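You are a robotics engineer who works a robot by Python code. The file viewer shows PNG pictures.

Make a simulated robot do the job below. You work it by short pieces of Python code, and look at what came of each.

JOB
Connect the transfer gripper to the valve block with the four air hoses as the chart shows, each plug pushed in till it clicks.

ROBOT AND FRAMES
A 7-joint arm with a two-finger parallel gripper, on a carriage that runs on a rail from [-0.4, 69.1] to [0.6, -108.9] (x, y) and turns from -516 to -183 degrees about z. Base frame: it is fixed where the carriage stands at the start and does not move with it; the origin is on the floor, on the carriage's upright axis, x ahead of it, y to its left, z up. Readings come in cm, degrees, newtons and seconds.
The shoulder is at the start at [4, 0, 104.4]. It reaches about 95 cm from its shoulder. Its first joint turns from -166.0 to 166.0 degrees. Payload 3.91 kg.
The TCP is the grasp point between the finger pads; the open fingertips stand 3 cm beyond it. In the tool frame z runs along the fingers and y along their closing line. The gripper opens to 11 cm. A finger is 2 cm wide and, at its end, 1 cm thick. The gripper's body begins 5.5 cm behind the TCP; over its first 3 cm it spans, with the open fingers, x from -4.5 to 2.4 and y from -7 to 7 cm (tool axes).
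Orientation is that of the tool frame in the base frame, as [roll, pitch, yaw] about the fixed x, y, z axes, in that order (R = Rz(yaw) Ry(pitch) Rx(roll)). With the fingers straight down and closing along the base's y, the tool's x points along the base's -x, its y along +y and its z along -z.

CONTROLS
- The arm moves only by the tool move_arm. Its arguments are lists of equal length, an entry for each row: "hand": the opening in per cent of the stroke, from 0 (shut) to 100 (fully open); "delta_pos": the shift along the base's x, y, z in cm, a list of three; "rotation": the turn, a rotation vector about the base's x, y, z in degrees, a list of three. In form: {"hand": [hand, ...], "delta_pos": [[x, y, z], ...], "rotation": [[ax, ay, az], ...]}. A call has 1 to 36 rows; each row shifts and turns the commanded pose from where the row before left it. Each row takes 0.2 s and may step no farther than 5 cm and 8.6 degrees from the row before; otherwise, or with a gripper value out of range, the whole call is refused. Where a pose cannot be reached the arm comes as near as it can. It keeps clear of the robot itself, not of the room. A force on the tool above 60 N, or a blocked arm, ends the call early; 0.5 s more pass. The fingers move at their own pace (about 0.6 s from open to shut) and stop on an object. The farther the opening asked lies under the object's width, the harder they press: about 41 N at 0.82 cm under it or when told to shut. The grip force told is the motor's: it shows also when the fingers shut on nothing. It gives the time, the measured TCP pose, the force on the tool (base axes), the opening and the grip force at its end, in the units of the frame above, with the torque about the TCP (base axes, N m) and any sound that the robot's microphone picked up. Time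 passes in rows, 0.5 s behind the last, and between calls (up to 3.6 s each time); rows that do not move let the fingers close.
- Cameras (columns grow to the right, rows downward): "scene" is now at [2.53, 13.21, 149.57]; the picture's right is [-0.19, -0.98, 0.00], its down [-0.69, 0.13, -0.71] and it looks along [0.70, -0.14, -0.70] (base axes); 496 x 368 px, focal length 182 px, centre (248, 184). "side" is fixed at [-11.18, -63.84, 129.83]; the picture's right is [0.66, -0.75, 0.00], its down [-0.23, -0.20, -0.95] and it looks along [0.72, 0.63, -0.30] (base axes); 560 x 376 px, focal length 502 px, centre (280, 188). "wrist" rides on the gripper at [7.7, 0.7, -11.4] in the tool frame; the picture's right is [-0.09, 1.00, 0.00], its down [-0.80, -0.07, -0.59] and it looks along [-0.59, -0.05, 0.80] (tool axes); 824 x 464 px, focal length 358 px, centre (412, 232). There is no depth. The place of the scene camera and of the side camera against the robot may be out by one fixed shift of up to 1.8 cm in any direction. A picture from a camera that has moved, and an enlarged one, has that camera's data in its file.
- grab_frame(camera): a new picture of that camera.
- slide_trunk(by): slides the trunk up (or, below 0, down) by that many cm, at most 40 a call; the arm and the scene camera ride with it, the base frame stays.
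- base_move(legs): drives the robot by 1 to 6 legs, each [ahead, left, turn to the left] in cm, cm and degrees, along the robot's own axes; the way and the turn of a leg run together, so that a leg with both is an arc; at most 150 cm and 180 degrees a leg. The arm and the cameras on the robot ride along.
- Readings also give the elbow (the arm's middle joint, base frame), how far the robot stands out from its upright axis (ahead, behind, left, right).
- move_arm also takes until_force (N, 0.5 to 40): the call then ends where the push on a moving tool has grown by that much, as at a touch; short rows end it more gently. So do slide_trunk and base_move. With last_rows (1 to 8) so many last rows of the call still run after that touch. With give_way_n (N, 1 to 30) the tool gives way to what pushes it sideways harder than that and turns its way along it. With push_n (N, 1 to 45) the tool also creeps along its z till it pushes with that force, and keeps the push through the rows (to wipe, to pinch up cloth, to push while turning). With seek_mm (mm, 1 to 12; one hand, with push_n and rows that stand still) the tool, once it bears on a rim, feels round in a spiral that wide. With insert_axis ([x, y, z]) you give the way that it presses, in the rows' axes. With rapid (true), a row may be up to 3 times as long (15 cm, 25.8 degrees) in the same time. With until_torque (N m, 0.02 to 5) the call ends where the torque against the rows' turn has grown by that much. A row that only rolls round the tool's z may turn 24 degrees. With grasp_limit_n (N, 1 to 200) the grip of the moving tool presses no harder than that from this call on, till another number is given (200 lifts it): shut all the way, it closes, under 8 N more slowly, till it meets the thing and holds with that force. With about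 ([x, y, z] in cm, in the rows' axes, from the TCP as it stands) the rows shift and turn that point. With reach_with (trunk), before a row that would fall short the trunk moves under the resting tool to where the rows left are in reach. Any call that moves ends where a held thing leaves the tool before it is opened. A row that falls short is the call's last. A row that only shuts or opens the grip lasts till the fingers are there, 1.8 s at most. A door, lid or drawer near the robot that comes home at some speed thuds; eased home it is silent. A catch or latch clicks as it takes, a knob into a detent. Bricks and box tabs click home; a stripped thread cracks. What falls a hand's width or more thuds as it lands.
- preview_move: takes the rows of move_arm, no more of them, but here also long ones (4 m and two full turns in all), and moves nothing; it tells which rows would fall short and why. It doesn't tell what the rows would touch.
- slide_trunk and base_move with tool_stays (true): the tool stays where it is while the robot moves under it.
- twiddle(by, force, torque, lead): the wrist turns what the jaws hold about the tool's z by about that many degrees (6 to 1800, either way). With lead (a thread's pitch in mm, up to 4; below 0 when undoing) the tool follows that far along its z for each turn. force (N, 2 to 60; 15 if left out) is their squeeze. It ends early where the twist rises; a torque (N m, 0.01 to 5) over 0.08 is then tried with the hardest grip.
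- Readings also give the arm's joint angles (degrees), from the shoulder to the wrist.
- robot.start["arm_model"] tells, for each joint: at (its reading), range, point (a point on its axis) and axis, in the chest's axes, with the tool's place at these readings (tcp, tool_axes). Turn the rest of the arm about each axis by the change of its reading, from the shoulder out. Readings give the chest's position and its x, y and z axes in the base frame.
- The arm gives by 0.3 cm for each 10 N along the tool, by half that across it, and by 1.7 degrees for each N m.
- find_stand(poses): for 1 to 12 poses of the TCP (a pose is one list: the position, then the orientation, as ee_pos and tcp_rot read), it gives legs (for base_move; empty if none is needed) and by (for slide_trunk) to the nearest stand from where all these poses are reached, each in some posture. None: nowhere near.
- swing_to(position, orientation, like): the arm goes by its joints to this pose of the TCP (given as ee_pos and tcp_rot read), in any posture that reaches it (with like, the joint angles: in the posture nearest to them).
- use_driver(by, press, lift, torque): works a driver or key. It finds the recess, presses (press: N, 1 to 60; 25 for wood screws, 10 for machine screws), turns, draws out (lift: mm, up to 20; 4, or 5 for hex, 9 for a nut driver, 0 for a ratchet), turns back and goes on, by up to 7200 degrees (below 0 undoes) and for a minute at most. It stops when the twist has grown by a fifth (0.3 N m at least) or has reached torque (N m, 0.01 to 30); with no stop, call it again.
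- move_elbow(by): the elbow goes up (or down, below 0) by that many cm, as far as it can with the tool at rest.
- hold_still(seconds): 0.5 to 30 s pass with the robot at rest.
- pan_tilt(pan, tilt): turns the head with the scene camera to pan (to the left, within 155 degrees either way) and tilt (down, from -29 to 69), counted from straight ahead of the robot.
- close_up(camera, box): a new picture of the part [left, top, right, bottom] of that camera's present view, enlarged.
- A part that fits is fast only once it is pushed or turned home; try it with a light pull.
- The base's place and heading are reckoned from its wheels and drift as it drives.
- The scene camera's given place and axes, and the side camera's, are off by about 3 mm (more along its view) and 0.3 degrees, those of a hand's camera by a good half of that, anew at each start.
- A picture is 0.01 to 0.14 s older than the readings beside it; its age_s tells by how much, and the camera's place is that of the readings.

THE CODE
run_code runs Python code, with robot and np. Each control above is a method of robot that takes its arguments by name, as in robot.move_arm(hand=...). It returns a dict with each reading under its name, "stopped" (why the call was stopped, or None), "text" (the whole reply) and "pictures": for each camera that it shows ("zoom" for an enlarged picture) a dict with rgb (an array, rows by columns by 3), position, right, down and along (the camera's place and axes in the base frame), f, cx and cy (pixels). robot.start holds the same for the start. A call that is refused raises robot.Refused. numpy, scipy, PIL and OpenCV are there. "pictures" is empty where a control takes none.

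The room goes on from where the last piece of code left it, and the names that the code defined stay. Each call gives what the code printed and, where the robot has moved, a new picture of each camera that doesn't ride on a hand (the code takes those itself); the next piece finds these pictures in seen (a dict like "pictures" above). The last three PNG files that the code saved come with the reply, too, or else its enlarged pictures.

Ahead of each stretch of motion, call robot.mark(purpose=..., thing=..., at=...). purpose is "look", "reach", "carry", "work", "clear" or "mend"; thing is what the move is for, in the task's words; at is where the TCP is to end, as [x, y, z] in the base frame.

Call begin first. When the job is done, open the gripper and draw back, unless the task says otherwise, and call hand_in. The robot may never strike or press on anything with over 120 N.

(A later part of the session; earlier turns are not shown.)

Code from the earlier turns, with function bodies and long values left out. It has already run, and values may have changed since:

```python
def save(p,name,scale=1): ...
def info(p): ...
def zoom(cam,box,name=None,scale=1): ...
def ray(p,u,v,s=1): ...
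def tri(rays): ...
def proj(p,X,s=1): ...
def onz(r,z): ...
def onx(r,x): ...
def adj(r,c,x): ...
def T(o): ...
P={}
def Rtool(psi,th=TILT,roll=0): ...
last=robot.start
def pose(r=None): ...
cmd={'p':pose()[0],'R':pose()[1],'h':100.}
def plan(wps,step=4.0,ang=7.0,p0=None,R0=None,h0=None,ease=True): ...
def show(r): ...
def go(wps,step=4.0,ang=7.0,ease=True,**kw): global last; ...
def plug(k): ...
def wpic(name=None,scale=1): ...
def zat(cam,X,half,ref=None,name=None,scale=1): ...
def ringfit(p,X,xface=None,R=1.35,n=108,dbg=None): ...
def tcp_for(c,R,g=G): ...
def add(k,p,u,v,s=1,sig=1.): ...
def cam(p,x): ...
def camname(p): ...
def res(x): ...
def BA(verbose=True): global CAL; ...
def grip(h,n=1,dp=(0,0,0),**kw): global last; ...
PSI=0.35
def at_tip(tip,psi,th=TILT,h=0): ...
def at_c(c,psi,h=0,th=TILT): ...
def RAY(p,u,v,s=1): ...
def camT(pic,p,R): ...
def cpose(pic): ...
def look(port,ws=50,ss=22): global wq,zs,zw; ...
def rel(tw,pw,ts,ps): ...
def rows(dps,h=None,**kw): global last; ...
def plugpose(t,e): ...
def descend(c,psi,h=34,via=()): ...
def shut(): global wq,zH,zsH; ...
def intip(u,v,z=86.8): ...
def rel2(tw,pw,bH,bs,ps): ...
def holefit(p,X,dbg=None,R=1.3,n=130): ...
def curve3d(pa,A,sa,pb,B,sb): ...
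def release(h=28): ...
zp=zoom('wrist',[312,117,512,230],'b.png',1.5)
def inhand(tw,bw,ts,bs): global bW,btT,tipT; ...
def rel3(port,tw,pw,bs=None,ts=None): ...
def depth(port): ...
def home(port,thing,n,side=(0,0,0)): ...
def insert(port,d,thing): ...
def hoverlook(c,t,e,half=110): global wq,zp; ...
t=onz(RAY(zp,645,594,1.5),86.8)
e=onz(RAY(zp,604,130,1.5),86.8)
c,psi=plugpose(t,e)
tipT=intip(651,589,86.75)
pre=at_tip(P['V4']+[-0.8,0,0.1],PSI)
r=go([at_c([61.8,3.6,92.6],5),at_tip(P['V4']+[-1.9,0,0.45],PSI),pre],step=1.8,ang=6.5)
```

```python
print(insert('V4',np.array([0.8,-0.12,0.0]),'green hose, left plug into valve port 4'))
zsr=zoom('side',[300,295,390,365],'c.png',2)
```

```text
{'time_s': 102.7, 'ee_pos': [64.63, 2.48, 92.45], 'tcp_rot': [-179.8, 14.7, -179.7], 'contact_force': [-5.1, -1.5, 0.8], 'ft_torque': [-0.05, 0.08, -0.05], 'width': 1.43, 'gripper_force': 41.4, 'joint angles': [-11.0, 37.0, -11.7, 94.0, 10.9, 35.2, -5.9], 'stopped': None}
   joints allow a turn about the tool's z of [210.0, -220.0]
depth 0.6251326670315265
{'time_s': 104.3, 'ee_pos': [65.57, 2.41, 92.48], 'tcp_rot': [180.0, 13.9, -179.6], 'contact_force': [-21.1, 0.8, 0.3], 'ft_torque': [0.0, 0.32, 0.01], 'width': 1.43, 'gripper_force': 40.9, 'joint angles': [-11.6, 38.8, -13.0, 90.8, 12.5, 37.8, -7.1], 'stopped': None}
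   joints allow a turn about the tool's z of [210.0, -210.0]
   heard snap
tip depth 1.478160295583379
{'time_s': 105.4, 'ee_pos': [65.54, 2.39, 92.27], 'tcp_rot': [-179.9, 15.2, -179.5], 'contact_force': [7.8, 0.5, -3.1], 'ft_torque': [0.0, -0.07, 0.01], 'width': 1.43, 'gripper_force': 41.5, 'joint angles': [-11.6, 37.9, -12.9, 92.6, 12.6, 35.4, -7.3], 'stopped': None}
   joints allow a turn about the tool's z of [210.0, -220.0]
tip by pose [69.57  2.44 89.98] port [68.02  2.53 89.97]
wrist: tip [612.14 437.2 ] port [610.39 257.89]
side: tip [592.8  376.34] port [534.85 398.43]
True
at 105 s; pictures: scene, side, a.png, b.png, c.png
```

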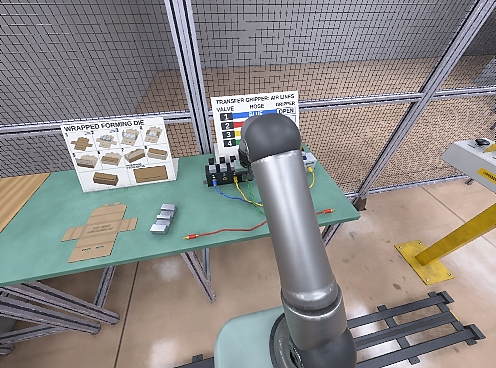

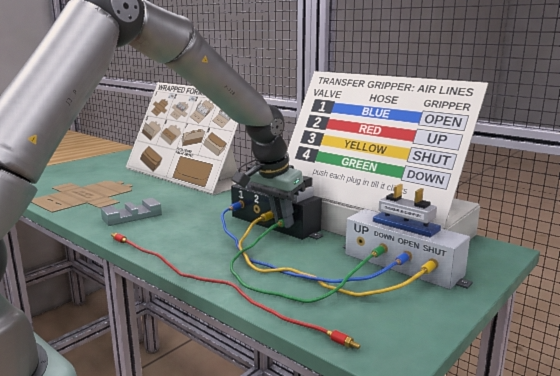

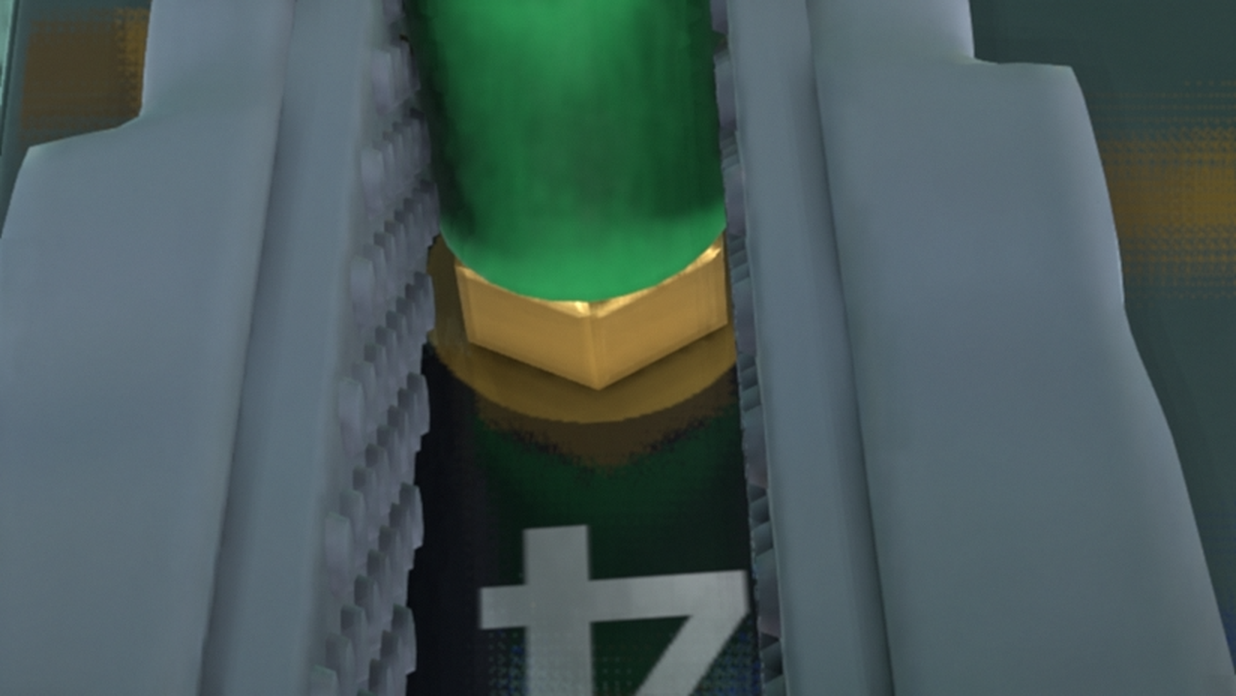

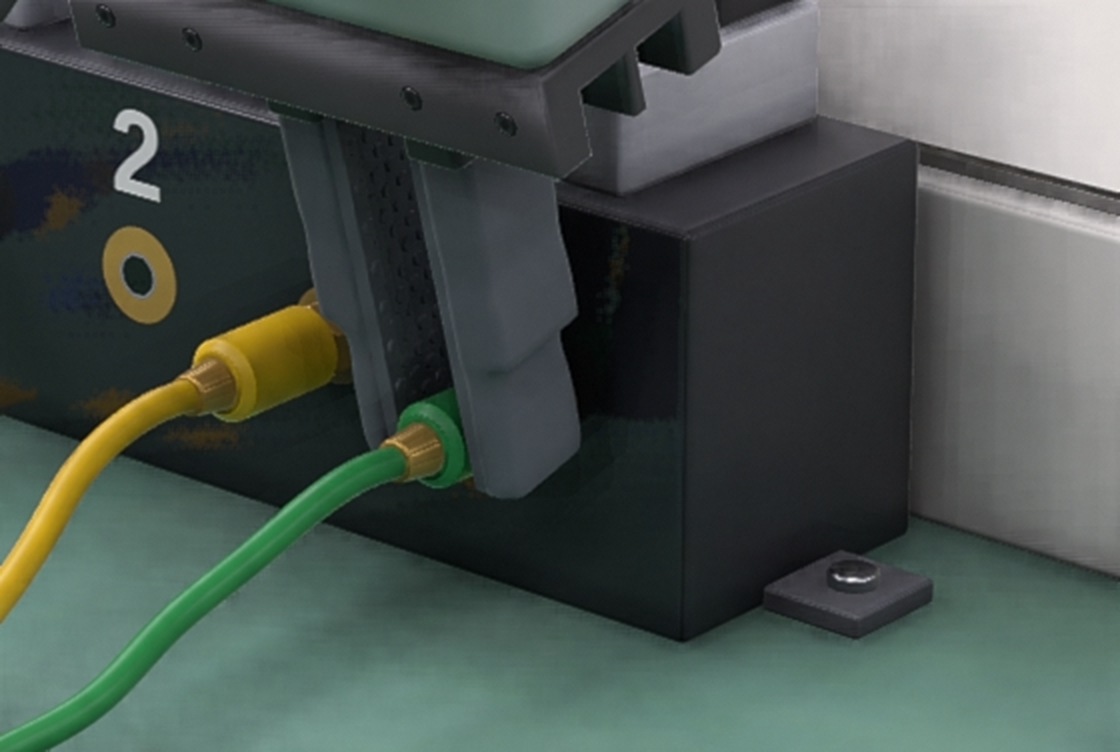

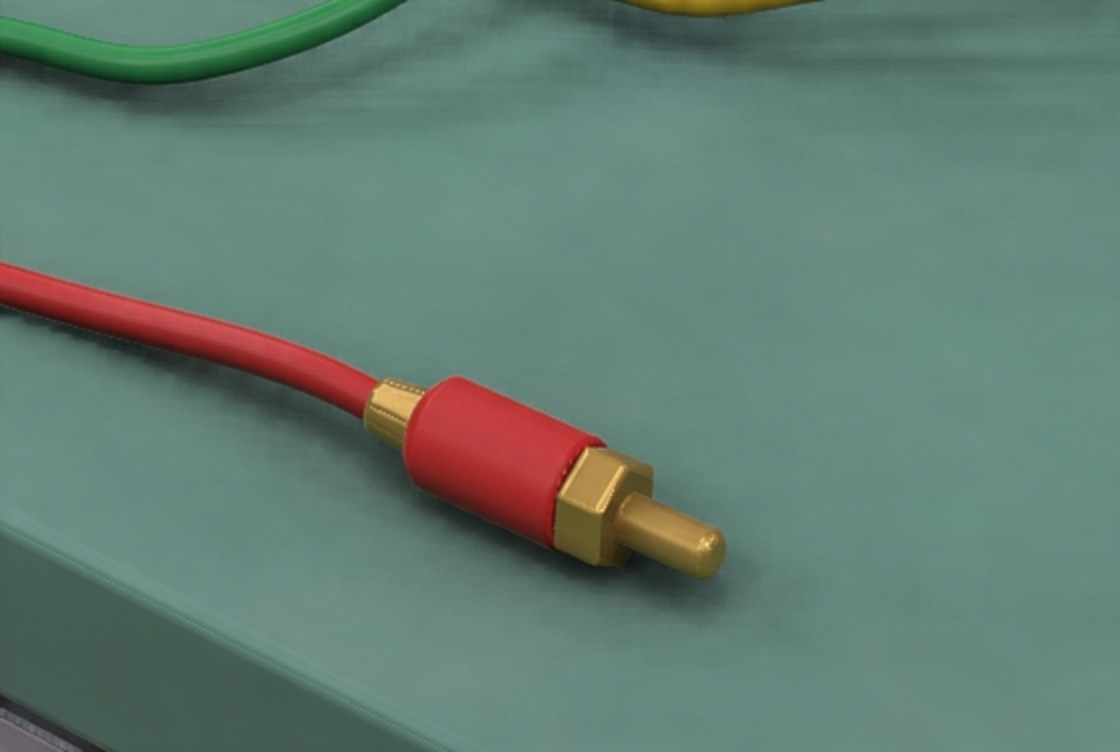

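```python
t=onz(RAY(zsr,714,554,2),86.85); e=onz(RAY(zsr,377,406,2),86.85); print(t,e)
c,psi=plugpose(t,e); print(c,psi)
r=release(); p0=cmd['p'].copy(); print(p0,cpose(wpic())[0])
hov=at_c(c+[0,0.4,4.5],psi,32)
wp=[(p0+[-1.9,-0.3,4],Rtool(PSI-3),29),([53,-12,98.5],Rtool(-46),31),at_c(c+[2,3.8,7.2],psi+9,32),hov]
print(robot.preview_move(**plan(wp))['text'])
robot.mark(purpose='reach',thing='red hose, right plug',at=at_c(c,psi)[0].tolist())
r=go(wp)
hoverlook(c,t,e)
```

```text
[ 42.84 -31.52  86.85] [ 42.65 -26.2   86.85]
[ 42.72 -28.31  86.85] -88.02000296689786
{'time_s': 106.1, 'ee_pos': [65.48, 2.43, 92.47], 'tcp_rot': [179.9, 14.9, -179.4], 'contact_force': [-0.7, -1.0, -1.1], 'ft_torque': [0.0, -0.04, -0.02], 'width': 3.05, 'gripper_force': 0.0, 'joint angles': [-11.5, 38.0, -12.8, 92.3, 12.6, 36.1, -7.4], 'stopped': None}
   joints allow a turn about the tool's z of [210.0, -220.0]
[65.38  2.36 92.5 ] [65.44  2.3  92.34]
every row is in reach
rows 14 err [ 0.14 -0.16 -0.12] [ 0.1  -0.09 -0.15]
{'time_s': 109.4, 'ee_pos': [42.84, -27.39, 93.74], 'tcp_rot': [179.9, 14.9, 91.8], 'contact_force': [0.8, 0.0, -0.3], 'ft_torque': [0.0, 0.0, -0.01], 'width': 3.49, 'gripper_force': 0.0, 'joint angles': [-7.1, 29.2, -45.2, 116.6, 14.5, 33.9, 44.1], 'stopped': None}
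   joints allow a turn about the tool's z of [170.0, -280.0]
[642.01 603.27] [589.88 131.58] [ 0.01 -0.21 -0.14]
at 109 s; pictures: scene, side, a.png, b.png
```

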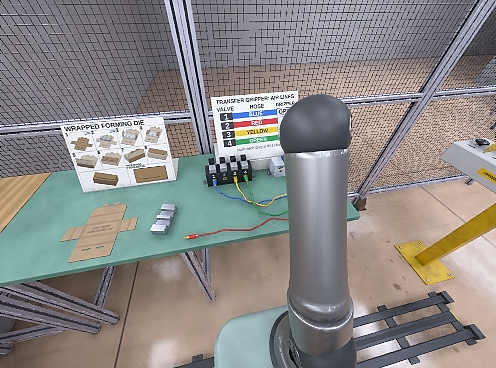

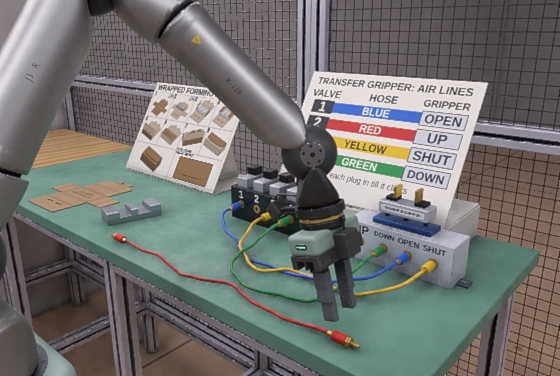

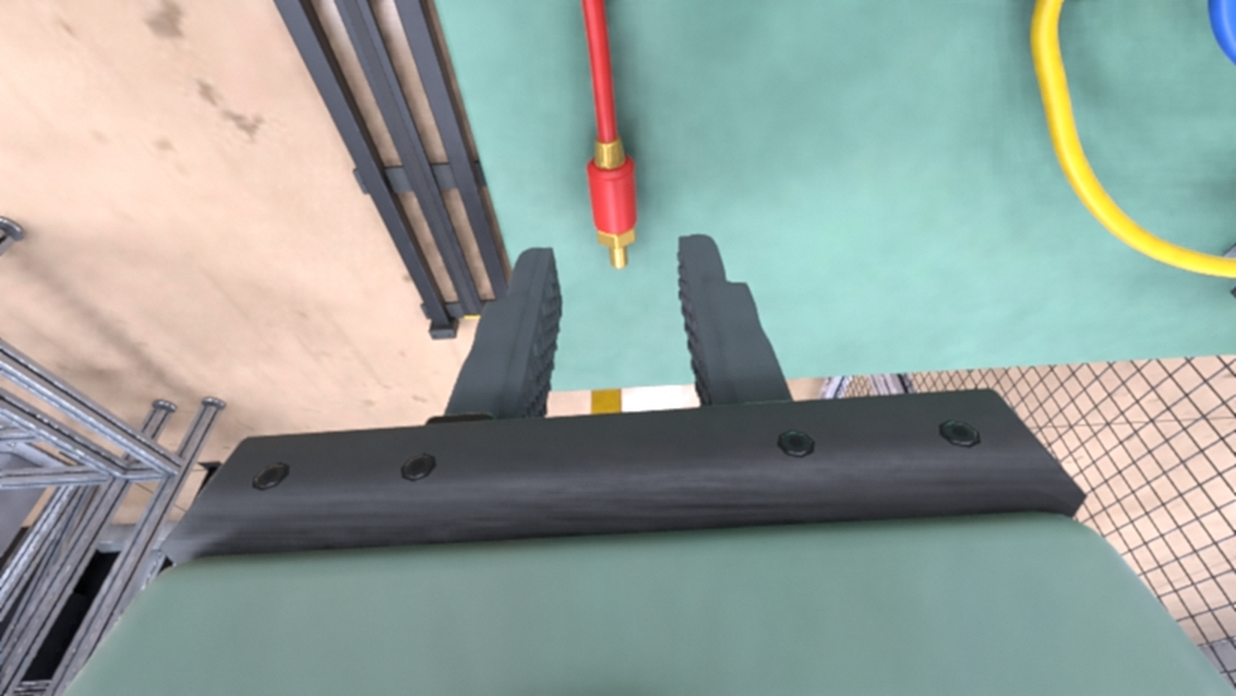

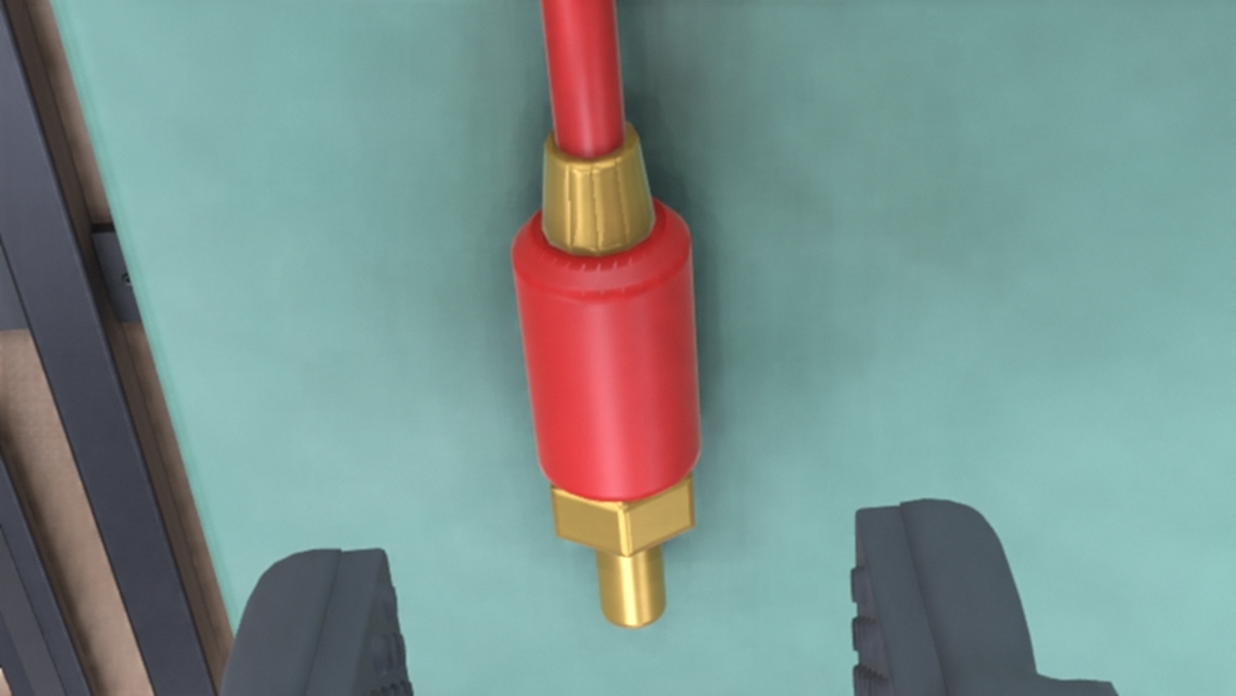

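```python
t=onz(RAY(zp,633,610,1.5),86.85); e=onz(RAY(zp,590,135,1.5),86.85); c,psi=plugpose(t,e); print(t,e,c,psi)
r=descend(c,psi,32)
if not r['stopped']:
    shut()
    if 1.3<last['width']<1.6:
        robot.mark(purpose='carry',thing='red hose, right plug to UP',at=at_tip(P['UP']+[-0.8,0,0],PSI)[0].tolist())
        r=go([at_c([44,-28.3,92],-87),at_c([51.5,-26,96.5],-66),at_c([58,-21,95.5],-28)],step=2.4,ang=6.5)
        wq=wpic(); p_,R_=cpose(wq)
        zsH=zat('side',p_+R_.apply([0,0,2.6]),30,None,'b.png',2); zH2=zoom('wrist',[312,137,512,250],'a.png',1.5)
        zs2=zoom('side',[100,170,430,365],'c.png',2)
```

```text
[ 42.73 -31.6   86.85] [ 42.65 -26.23  86.85] [ 42.68 -28.36  86.85] -89.094461945468
rows 5 err [-0.07  0.05 -0.19] [-0.    0.    0.09]
{'time_s': 111.6, 'ee_pos': [42.6, -27.64, 89.15], 'tcp_rot': [-180.0, 15.0, 91.0], 'contact_force': [-0.1, -0.6, -0.6], 'ft_torque': [0.04, 0.04, -0.01], 'width': 3.49, 'gripper_force': 0.1, 'joint angles': [-3.0, 33.8, -40.7, 117.7, 18.5, 28.3, 42.3], 'stopped': None}
   joints allow a turn about the tool's z of [170.0, -280.0]
{'time_s': 112.2, 'ee_pos': [42.64, -27.8, 89.14], 'tcp_rot': [-180.0, 15.0, 91.0], 'contact_force': [-0.4, 0.2, 0.1], 'ft_torque': [0.0, -0.05, 0.01], 'width': 1.47, 'gripper_force': 41.0, 'joint angles': [-2.9, 33.9, -40.6, 117.5, 18.5, 28.4, 42.3], 'stopped': None}
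   mean force [-0.18, 0.08, -0.26]
   joints allow a turn about the tool's z of [170.0, -280.0]
cpose [ 42.77 -27.89  89.22] cmd [ 42.67 -27.69  89.34]
rows 14 err [ 0.13  0.11 -0.12] [ 0.06  0.31 -0.03]
{'time_s': 115.5, 'ee_pos': [57.54, -20.57, 97.89], 'tcp_rot': [-179.9, 14.7, 152.0], 'contact_force': [0.3, 0.2, -0.2], 'ft_torque': [-0.03, 0.02, -0.02], 'width': 1.47, 'gripper_force': 40.6, 'joint angles': [3.3, 29.5, -22.3, 99.0, 14.1, 39.2, -3.3], 'stopped': None}
   joints allow a turn about the tool's z of [210.0, -220.0]
at 116 s; pictures: scene, side, b.png, a.png, c.png
```

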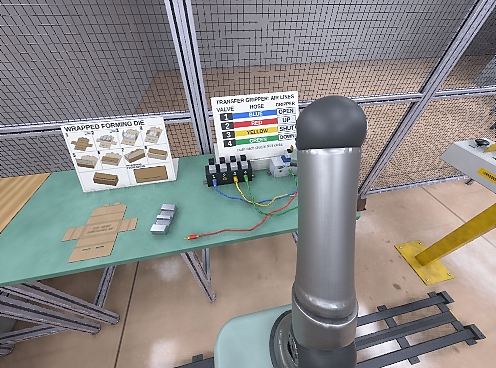

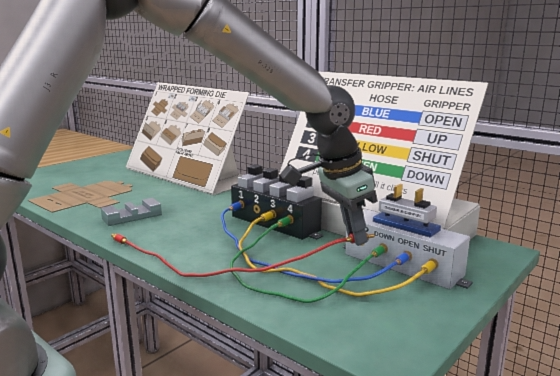

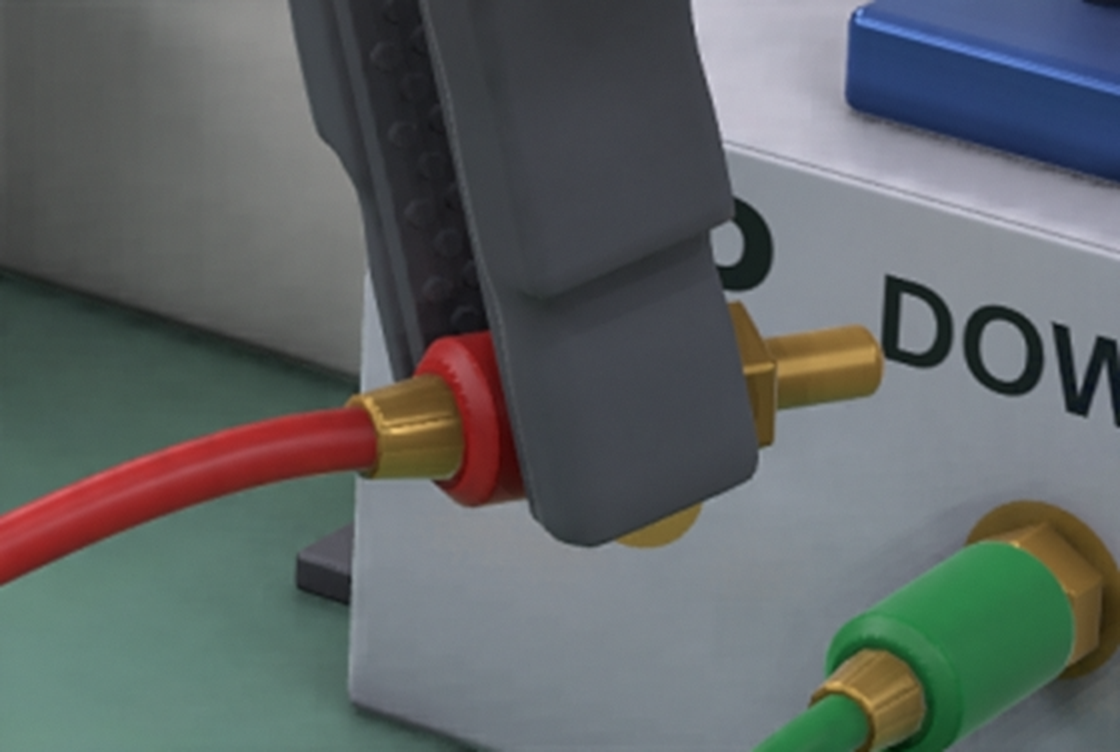

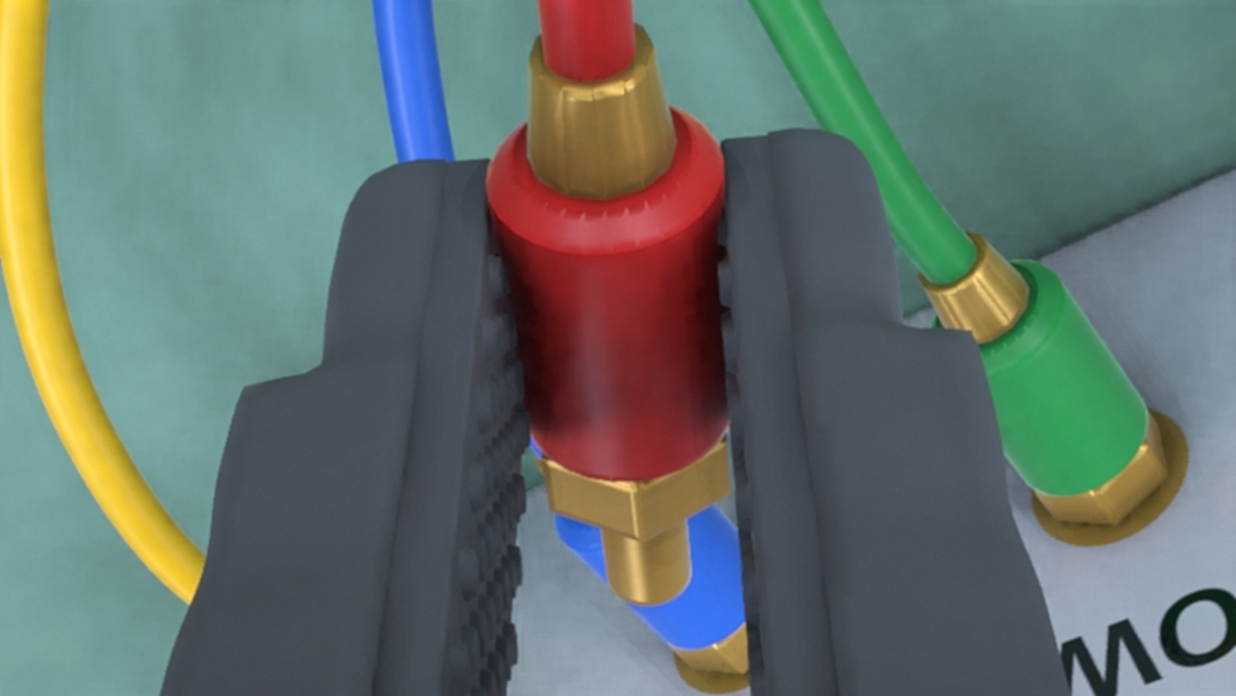

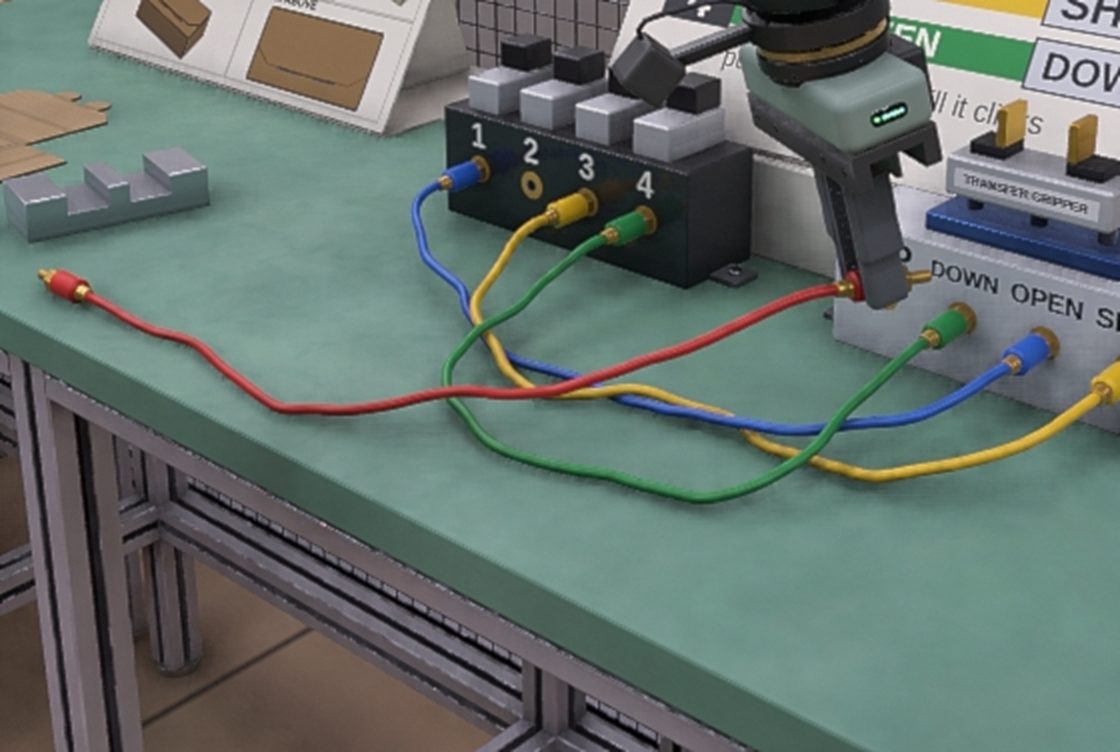

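```python
tipT=intip(649,577,86.85); print(tipT)
inhand((649,577),(592,56),(872,358),(362,436))
pre=at_tip(P['UP']+[-0.8,0,0.12],PSI)
r=go([at_c([61.5,-17.8,94],-11),at_tip(P['UP']+[-1.9,-0.15,0.9],-0.5),pre],step=1.6,ang=6.5)
look('UP')
zs2=zoom('side',[100,170,430,365],'c.png',2)
```

```text
[-3.06  0.    3.28]
tipT [-3.16 -0.    3.39] [0.01 0.01] barb->tip [ 4.71 -2.57 -0.03] 5.364418599067789 [0.01 0.01] pitch -0.3441342062786863 yawT -0.4068183092702307
rows 8 err [-0.13  0.05 -0.3 ] [-0.1  -0.   -0.18]
{'time_s': 117.6, 'ee_pos': [63.3, -15.44, 92.22], 'tcp_rot': [-179.9, 15.0, -179.8], 'contact_force': [-0.4, -0.1, -1.1], 'ft_torque': [-0.02, 0.01, 0.0], 'width': 1.47, 'gripper_force': 41.3, 'joint angles': [9.8, 37.8, -8.6, 92.4, 15.6, 36.7, -27.5], 'stopped': None}
   joints allow a turn about the tool's z of [230.0, -200.0]
tip by pose [ 67.23 -15.45  89.91] port [ 68.1  -15.47  89.99]
wrist: tip [609.69 298.  ] port [617.55 399.73]
side: tip [549.24 405.13] port [579.25 384.71]
at 118 s; pictures: scene, side, a.png, b.png, c.png
```

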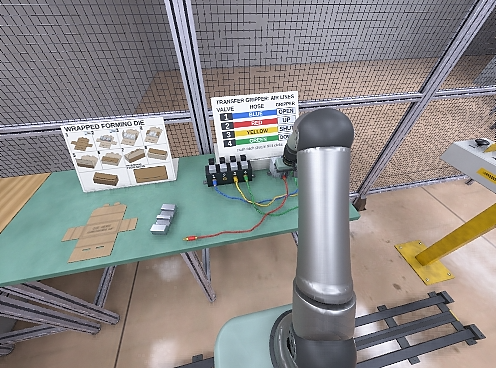

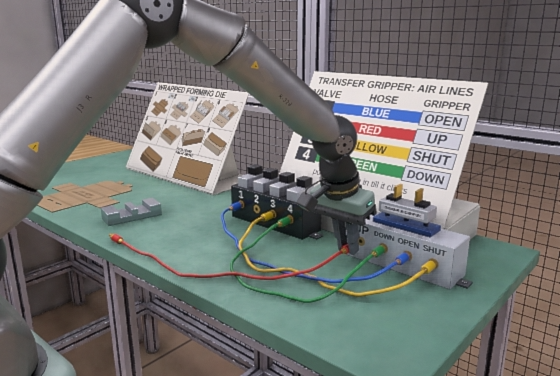

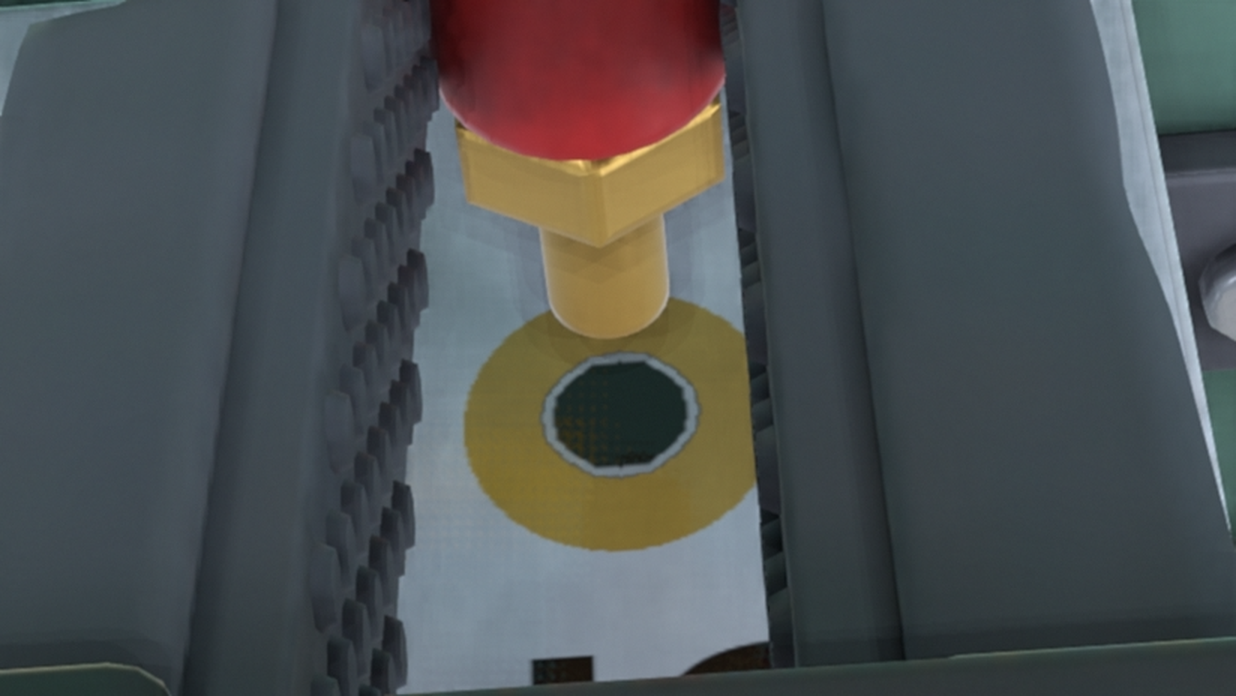

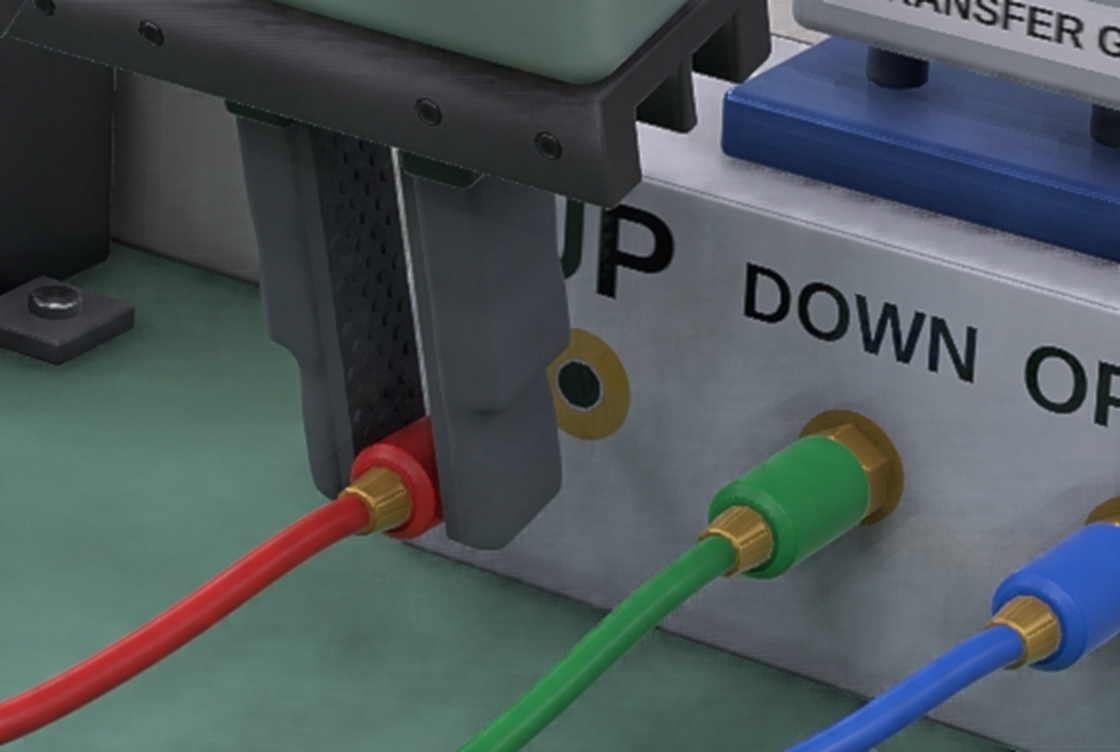

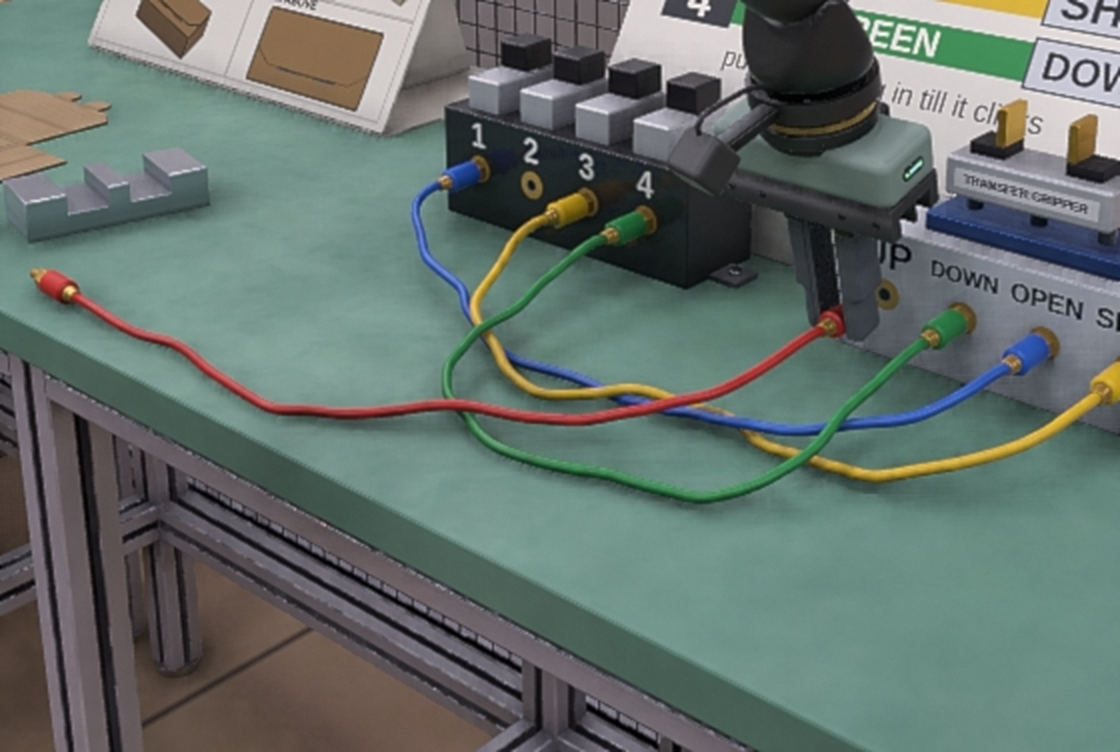

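```python
rel3('UP',(609,302),(621,414),bs=(356,511))
print('red left',onz(RAY(zs2,36,274,2),86.8),onz(RAY(zs2,76,296,2),86.8))
```

```text
port [ 68.18 -15.45  89.98] [0.04 0.04]
by barb [ 67.27 -15.46  89.91] [0.06 0.06] port-tip [0.91 0.01 0.07]
by grasp [ 67.25 -15.46  89.92] port-tip [0.93 0.01 0.06] [0.85 0.   0.17]
red left [41.42 31.07 86.8 ] [41.17 26.07 86.8 ]
at 118 s; pictures: none, as the robot has not moved
```

```python
print(insert('UP',np.array([0.9,0.0,0.11]),'red hose, right plug into UP'))
zc=zoom('scene',[170,210,230,255],'c.png',2)
```

```text
{'time_s': 119.3, 'ee_pos': [64.93, -15.53, 92.5], 'tcp_rot': [180.0, 14.7, -179.6], 'contact_force': [-4.3, 0.7, -1.6], 'ft_torque': [0.03, 0.13, -0.03], 'width': 1.47, 'gripper_force': 41.4, 'joint angles': [9.6, 39.9, -8.7, 88.1, 15.2, 39.2, -26.7], 'stopped': None}
   joints allow a turn about the tool's z of [230.0, -190.0]
depth 0.7149186389851948
{'time_s': 121.0, 'ee_pos': [65.66, -15.51, 92.48], 'tcp_rot': [179.9, 13.8, -179.6], 'contact_force': [-23.9, 0.1, 0.3], 'ft_torque': [0.0, 0.35, 0.0], 'width': 1.47, 'gripper_force': 41.1, 'joint angles': [9.3, 41.4, -9.0, 85.3, 14.7, 41.3, -25.8], 'stopped': None}
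   joints allow a turn about the tool's z of [230.0, -190.0]
   heard snap
tip depth 1.4006087260696631
{'time_s': 122.0, 'ee_pos': [65.57, -15.5, 92.54], 'tcp_rot': [-179.7, 15.1, -179.7], 'contact_force': [7.6, -3.4, -3.8], 'ft_torque': [-0.06, -0.06, -0.14], 'width': 1.47, 'gripper_force': 41.1, 'joint angles': [9.4, 40.4, -8.7, 87.3, 15.1, 38.8, -26.3], 'stopped': None}
   joints allow a turn about the tool's z of [230.0, -190.0]
tip by pose [ 69.55 -15.53  90.02] port [ 68.1  -15.47  89.99]
wrist: tip [618.25 430.22] port [610.52 256.33]
side: tip [594.44 380.62] port [543.45 408.51]
True
at 122 s; pictures: scene, side, a.png, b.png, c.png
```

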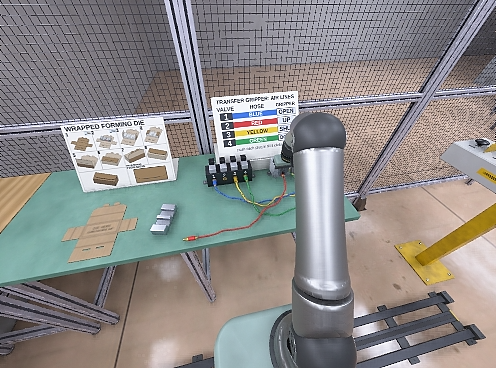

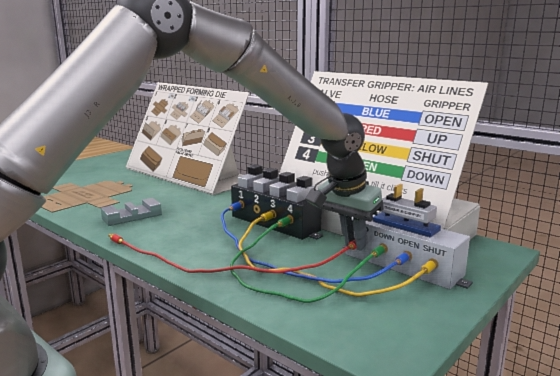

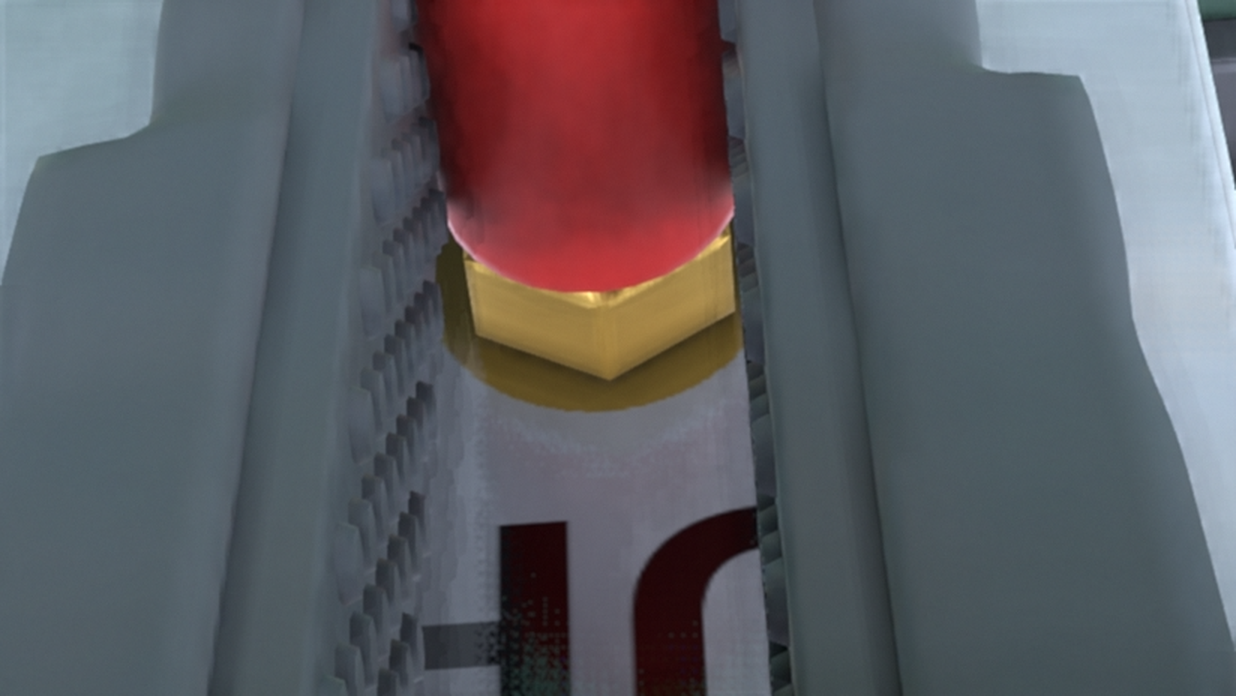

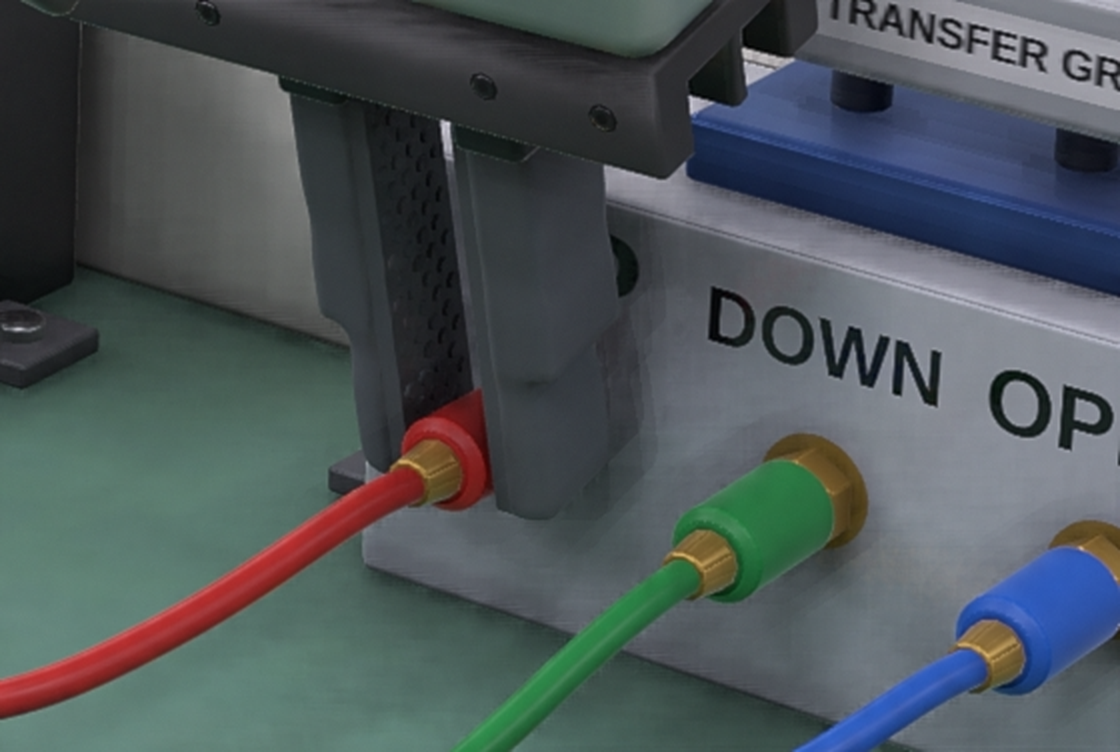

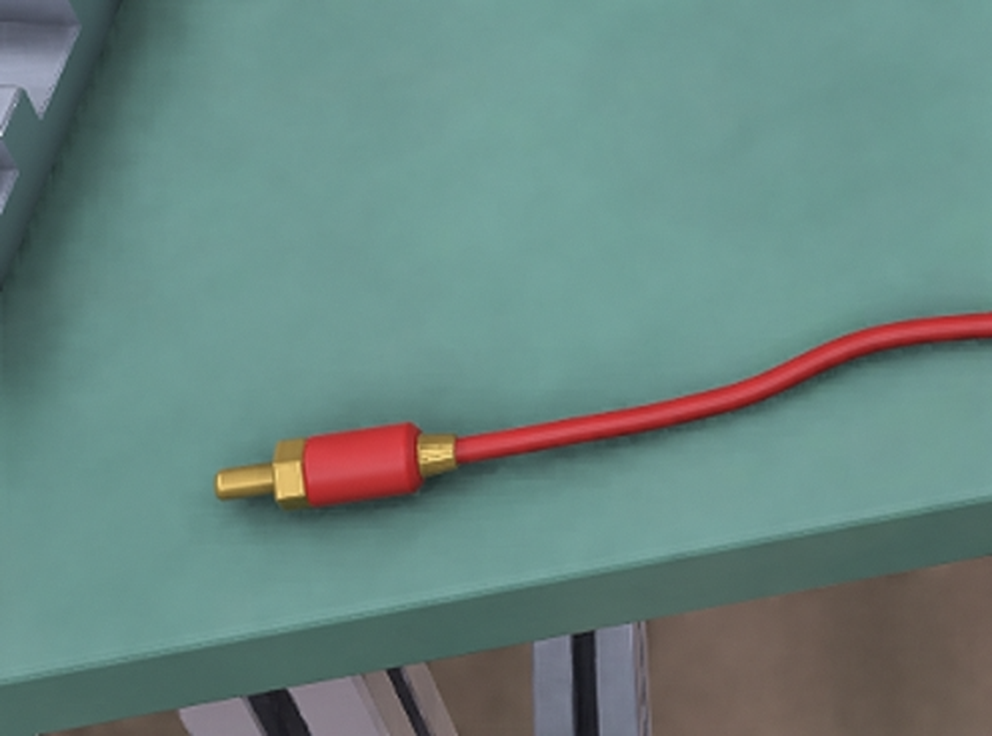

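```python
t=onz(RAY(zc,216,484,2),86.8); e=onz(RAY(zc,458,450,2),86.8); print(t,e)
c,psi=plugpose(t,e); print(c,psi)
r=release(); p0=cmd['p'].copy(); print(p0,cpose(wpic())[0])
hov=at_c(c+[0,-0.4,4.5],psi,31)
wp=[(p0+[-1.9,0.3,4],Rtool(PSI+2),29),([52,5,99],Rtool(46),30),at_c(c+[1.8,-4.5,7.5],psi-8,31),hov]
pv=robot.preview_move(**plan(wp))['text']; print(pv)
robot.mark(purpose='reach',thing='red hose, left plug',at=at_c(c,psi)[0].tolist())
if 'every row' in pv:
    r=go(wp)
    hoverlook(c,t,e)
```

```text
[41.29 31.32 86.8 ] [41.08 25.89 86.8 ]
[41.16 28.06 86.85] 87.77800557218403
{'time_s': 122.7, 'ee_pos': [65.6, -15.28, 92.58], 'tcp_rot': [-179.8, 14.8, -179.7], 'contact_force': [-0.6, 0.5, 0.1], 'ft_torque': [-0.02, 0.0, 0.02], 'width': 3.04, 'gripper_force': 0.1, 'joint angles': [9.1, 40.5, -8.9, 86.9, 14.9, 39.5, -25.8], 'stopped': None}
   joints allow a turn about the tool's z of [230.0, -190.0]
[ 65.58 -15.46  92.59] [ 65.66 -15.23  92.52]
every row is in reach
rows 16 err [ 0.09  0.19 -0.15] [-0.11 -0.19 -0.13]
{'time_s': 126.4, 'ee_pos': [41.23, 27.17, 93.71], 'tcp_rot': [-179.8, 14.9, -92.3], 'contact_force': [0.9, 0.0, 1.1], 'ft_torque': [0.0, -0.02, -0.02], 'width': 3.35, 'gripper_force': 0.1, 'joint angles': [-12.4, 21.9, 21.4, 119.4, 8.3, 31.7, -62.6], 'stopped': None}
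   joints allow a turn about the tool's z of [280.0, -170.0]
[640.85 603.42] [591.87 123.87] [ 0.13  0.13 -0.16]
at 126 s; pictures: scene, side, a.png, b.png
```

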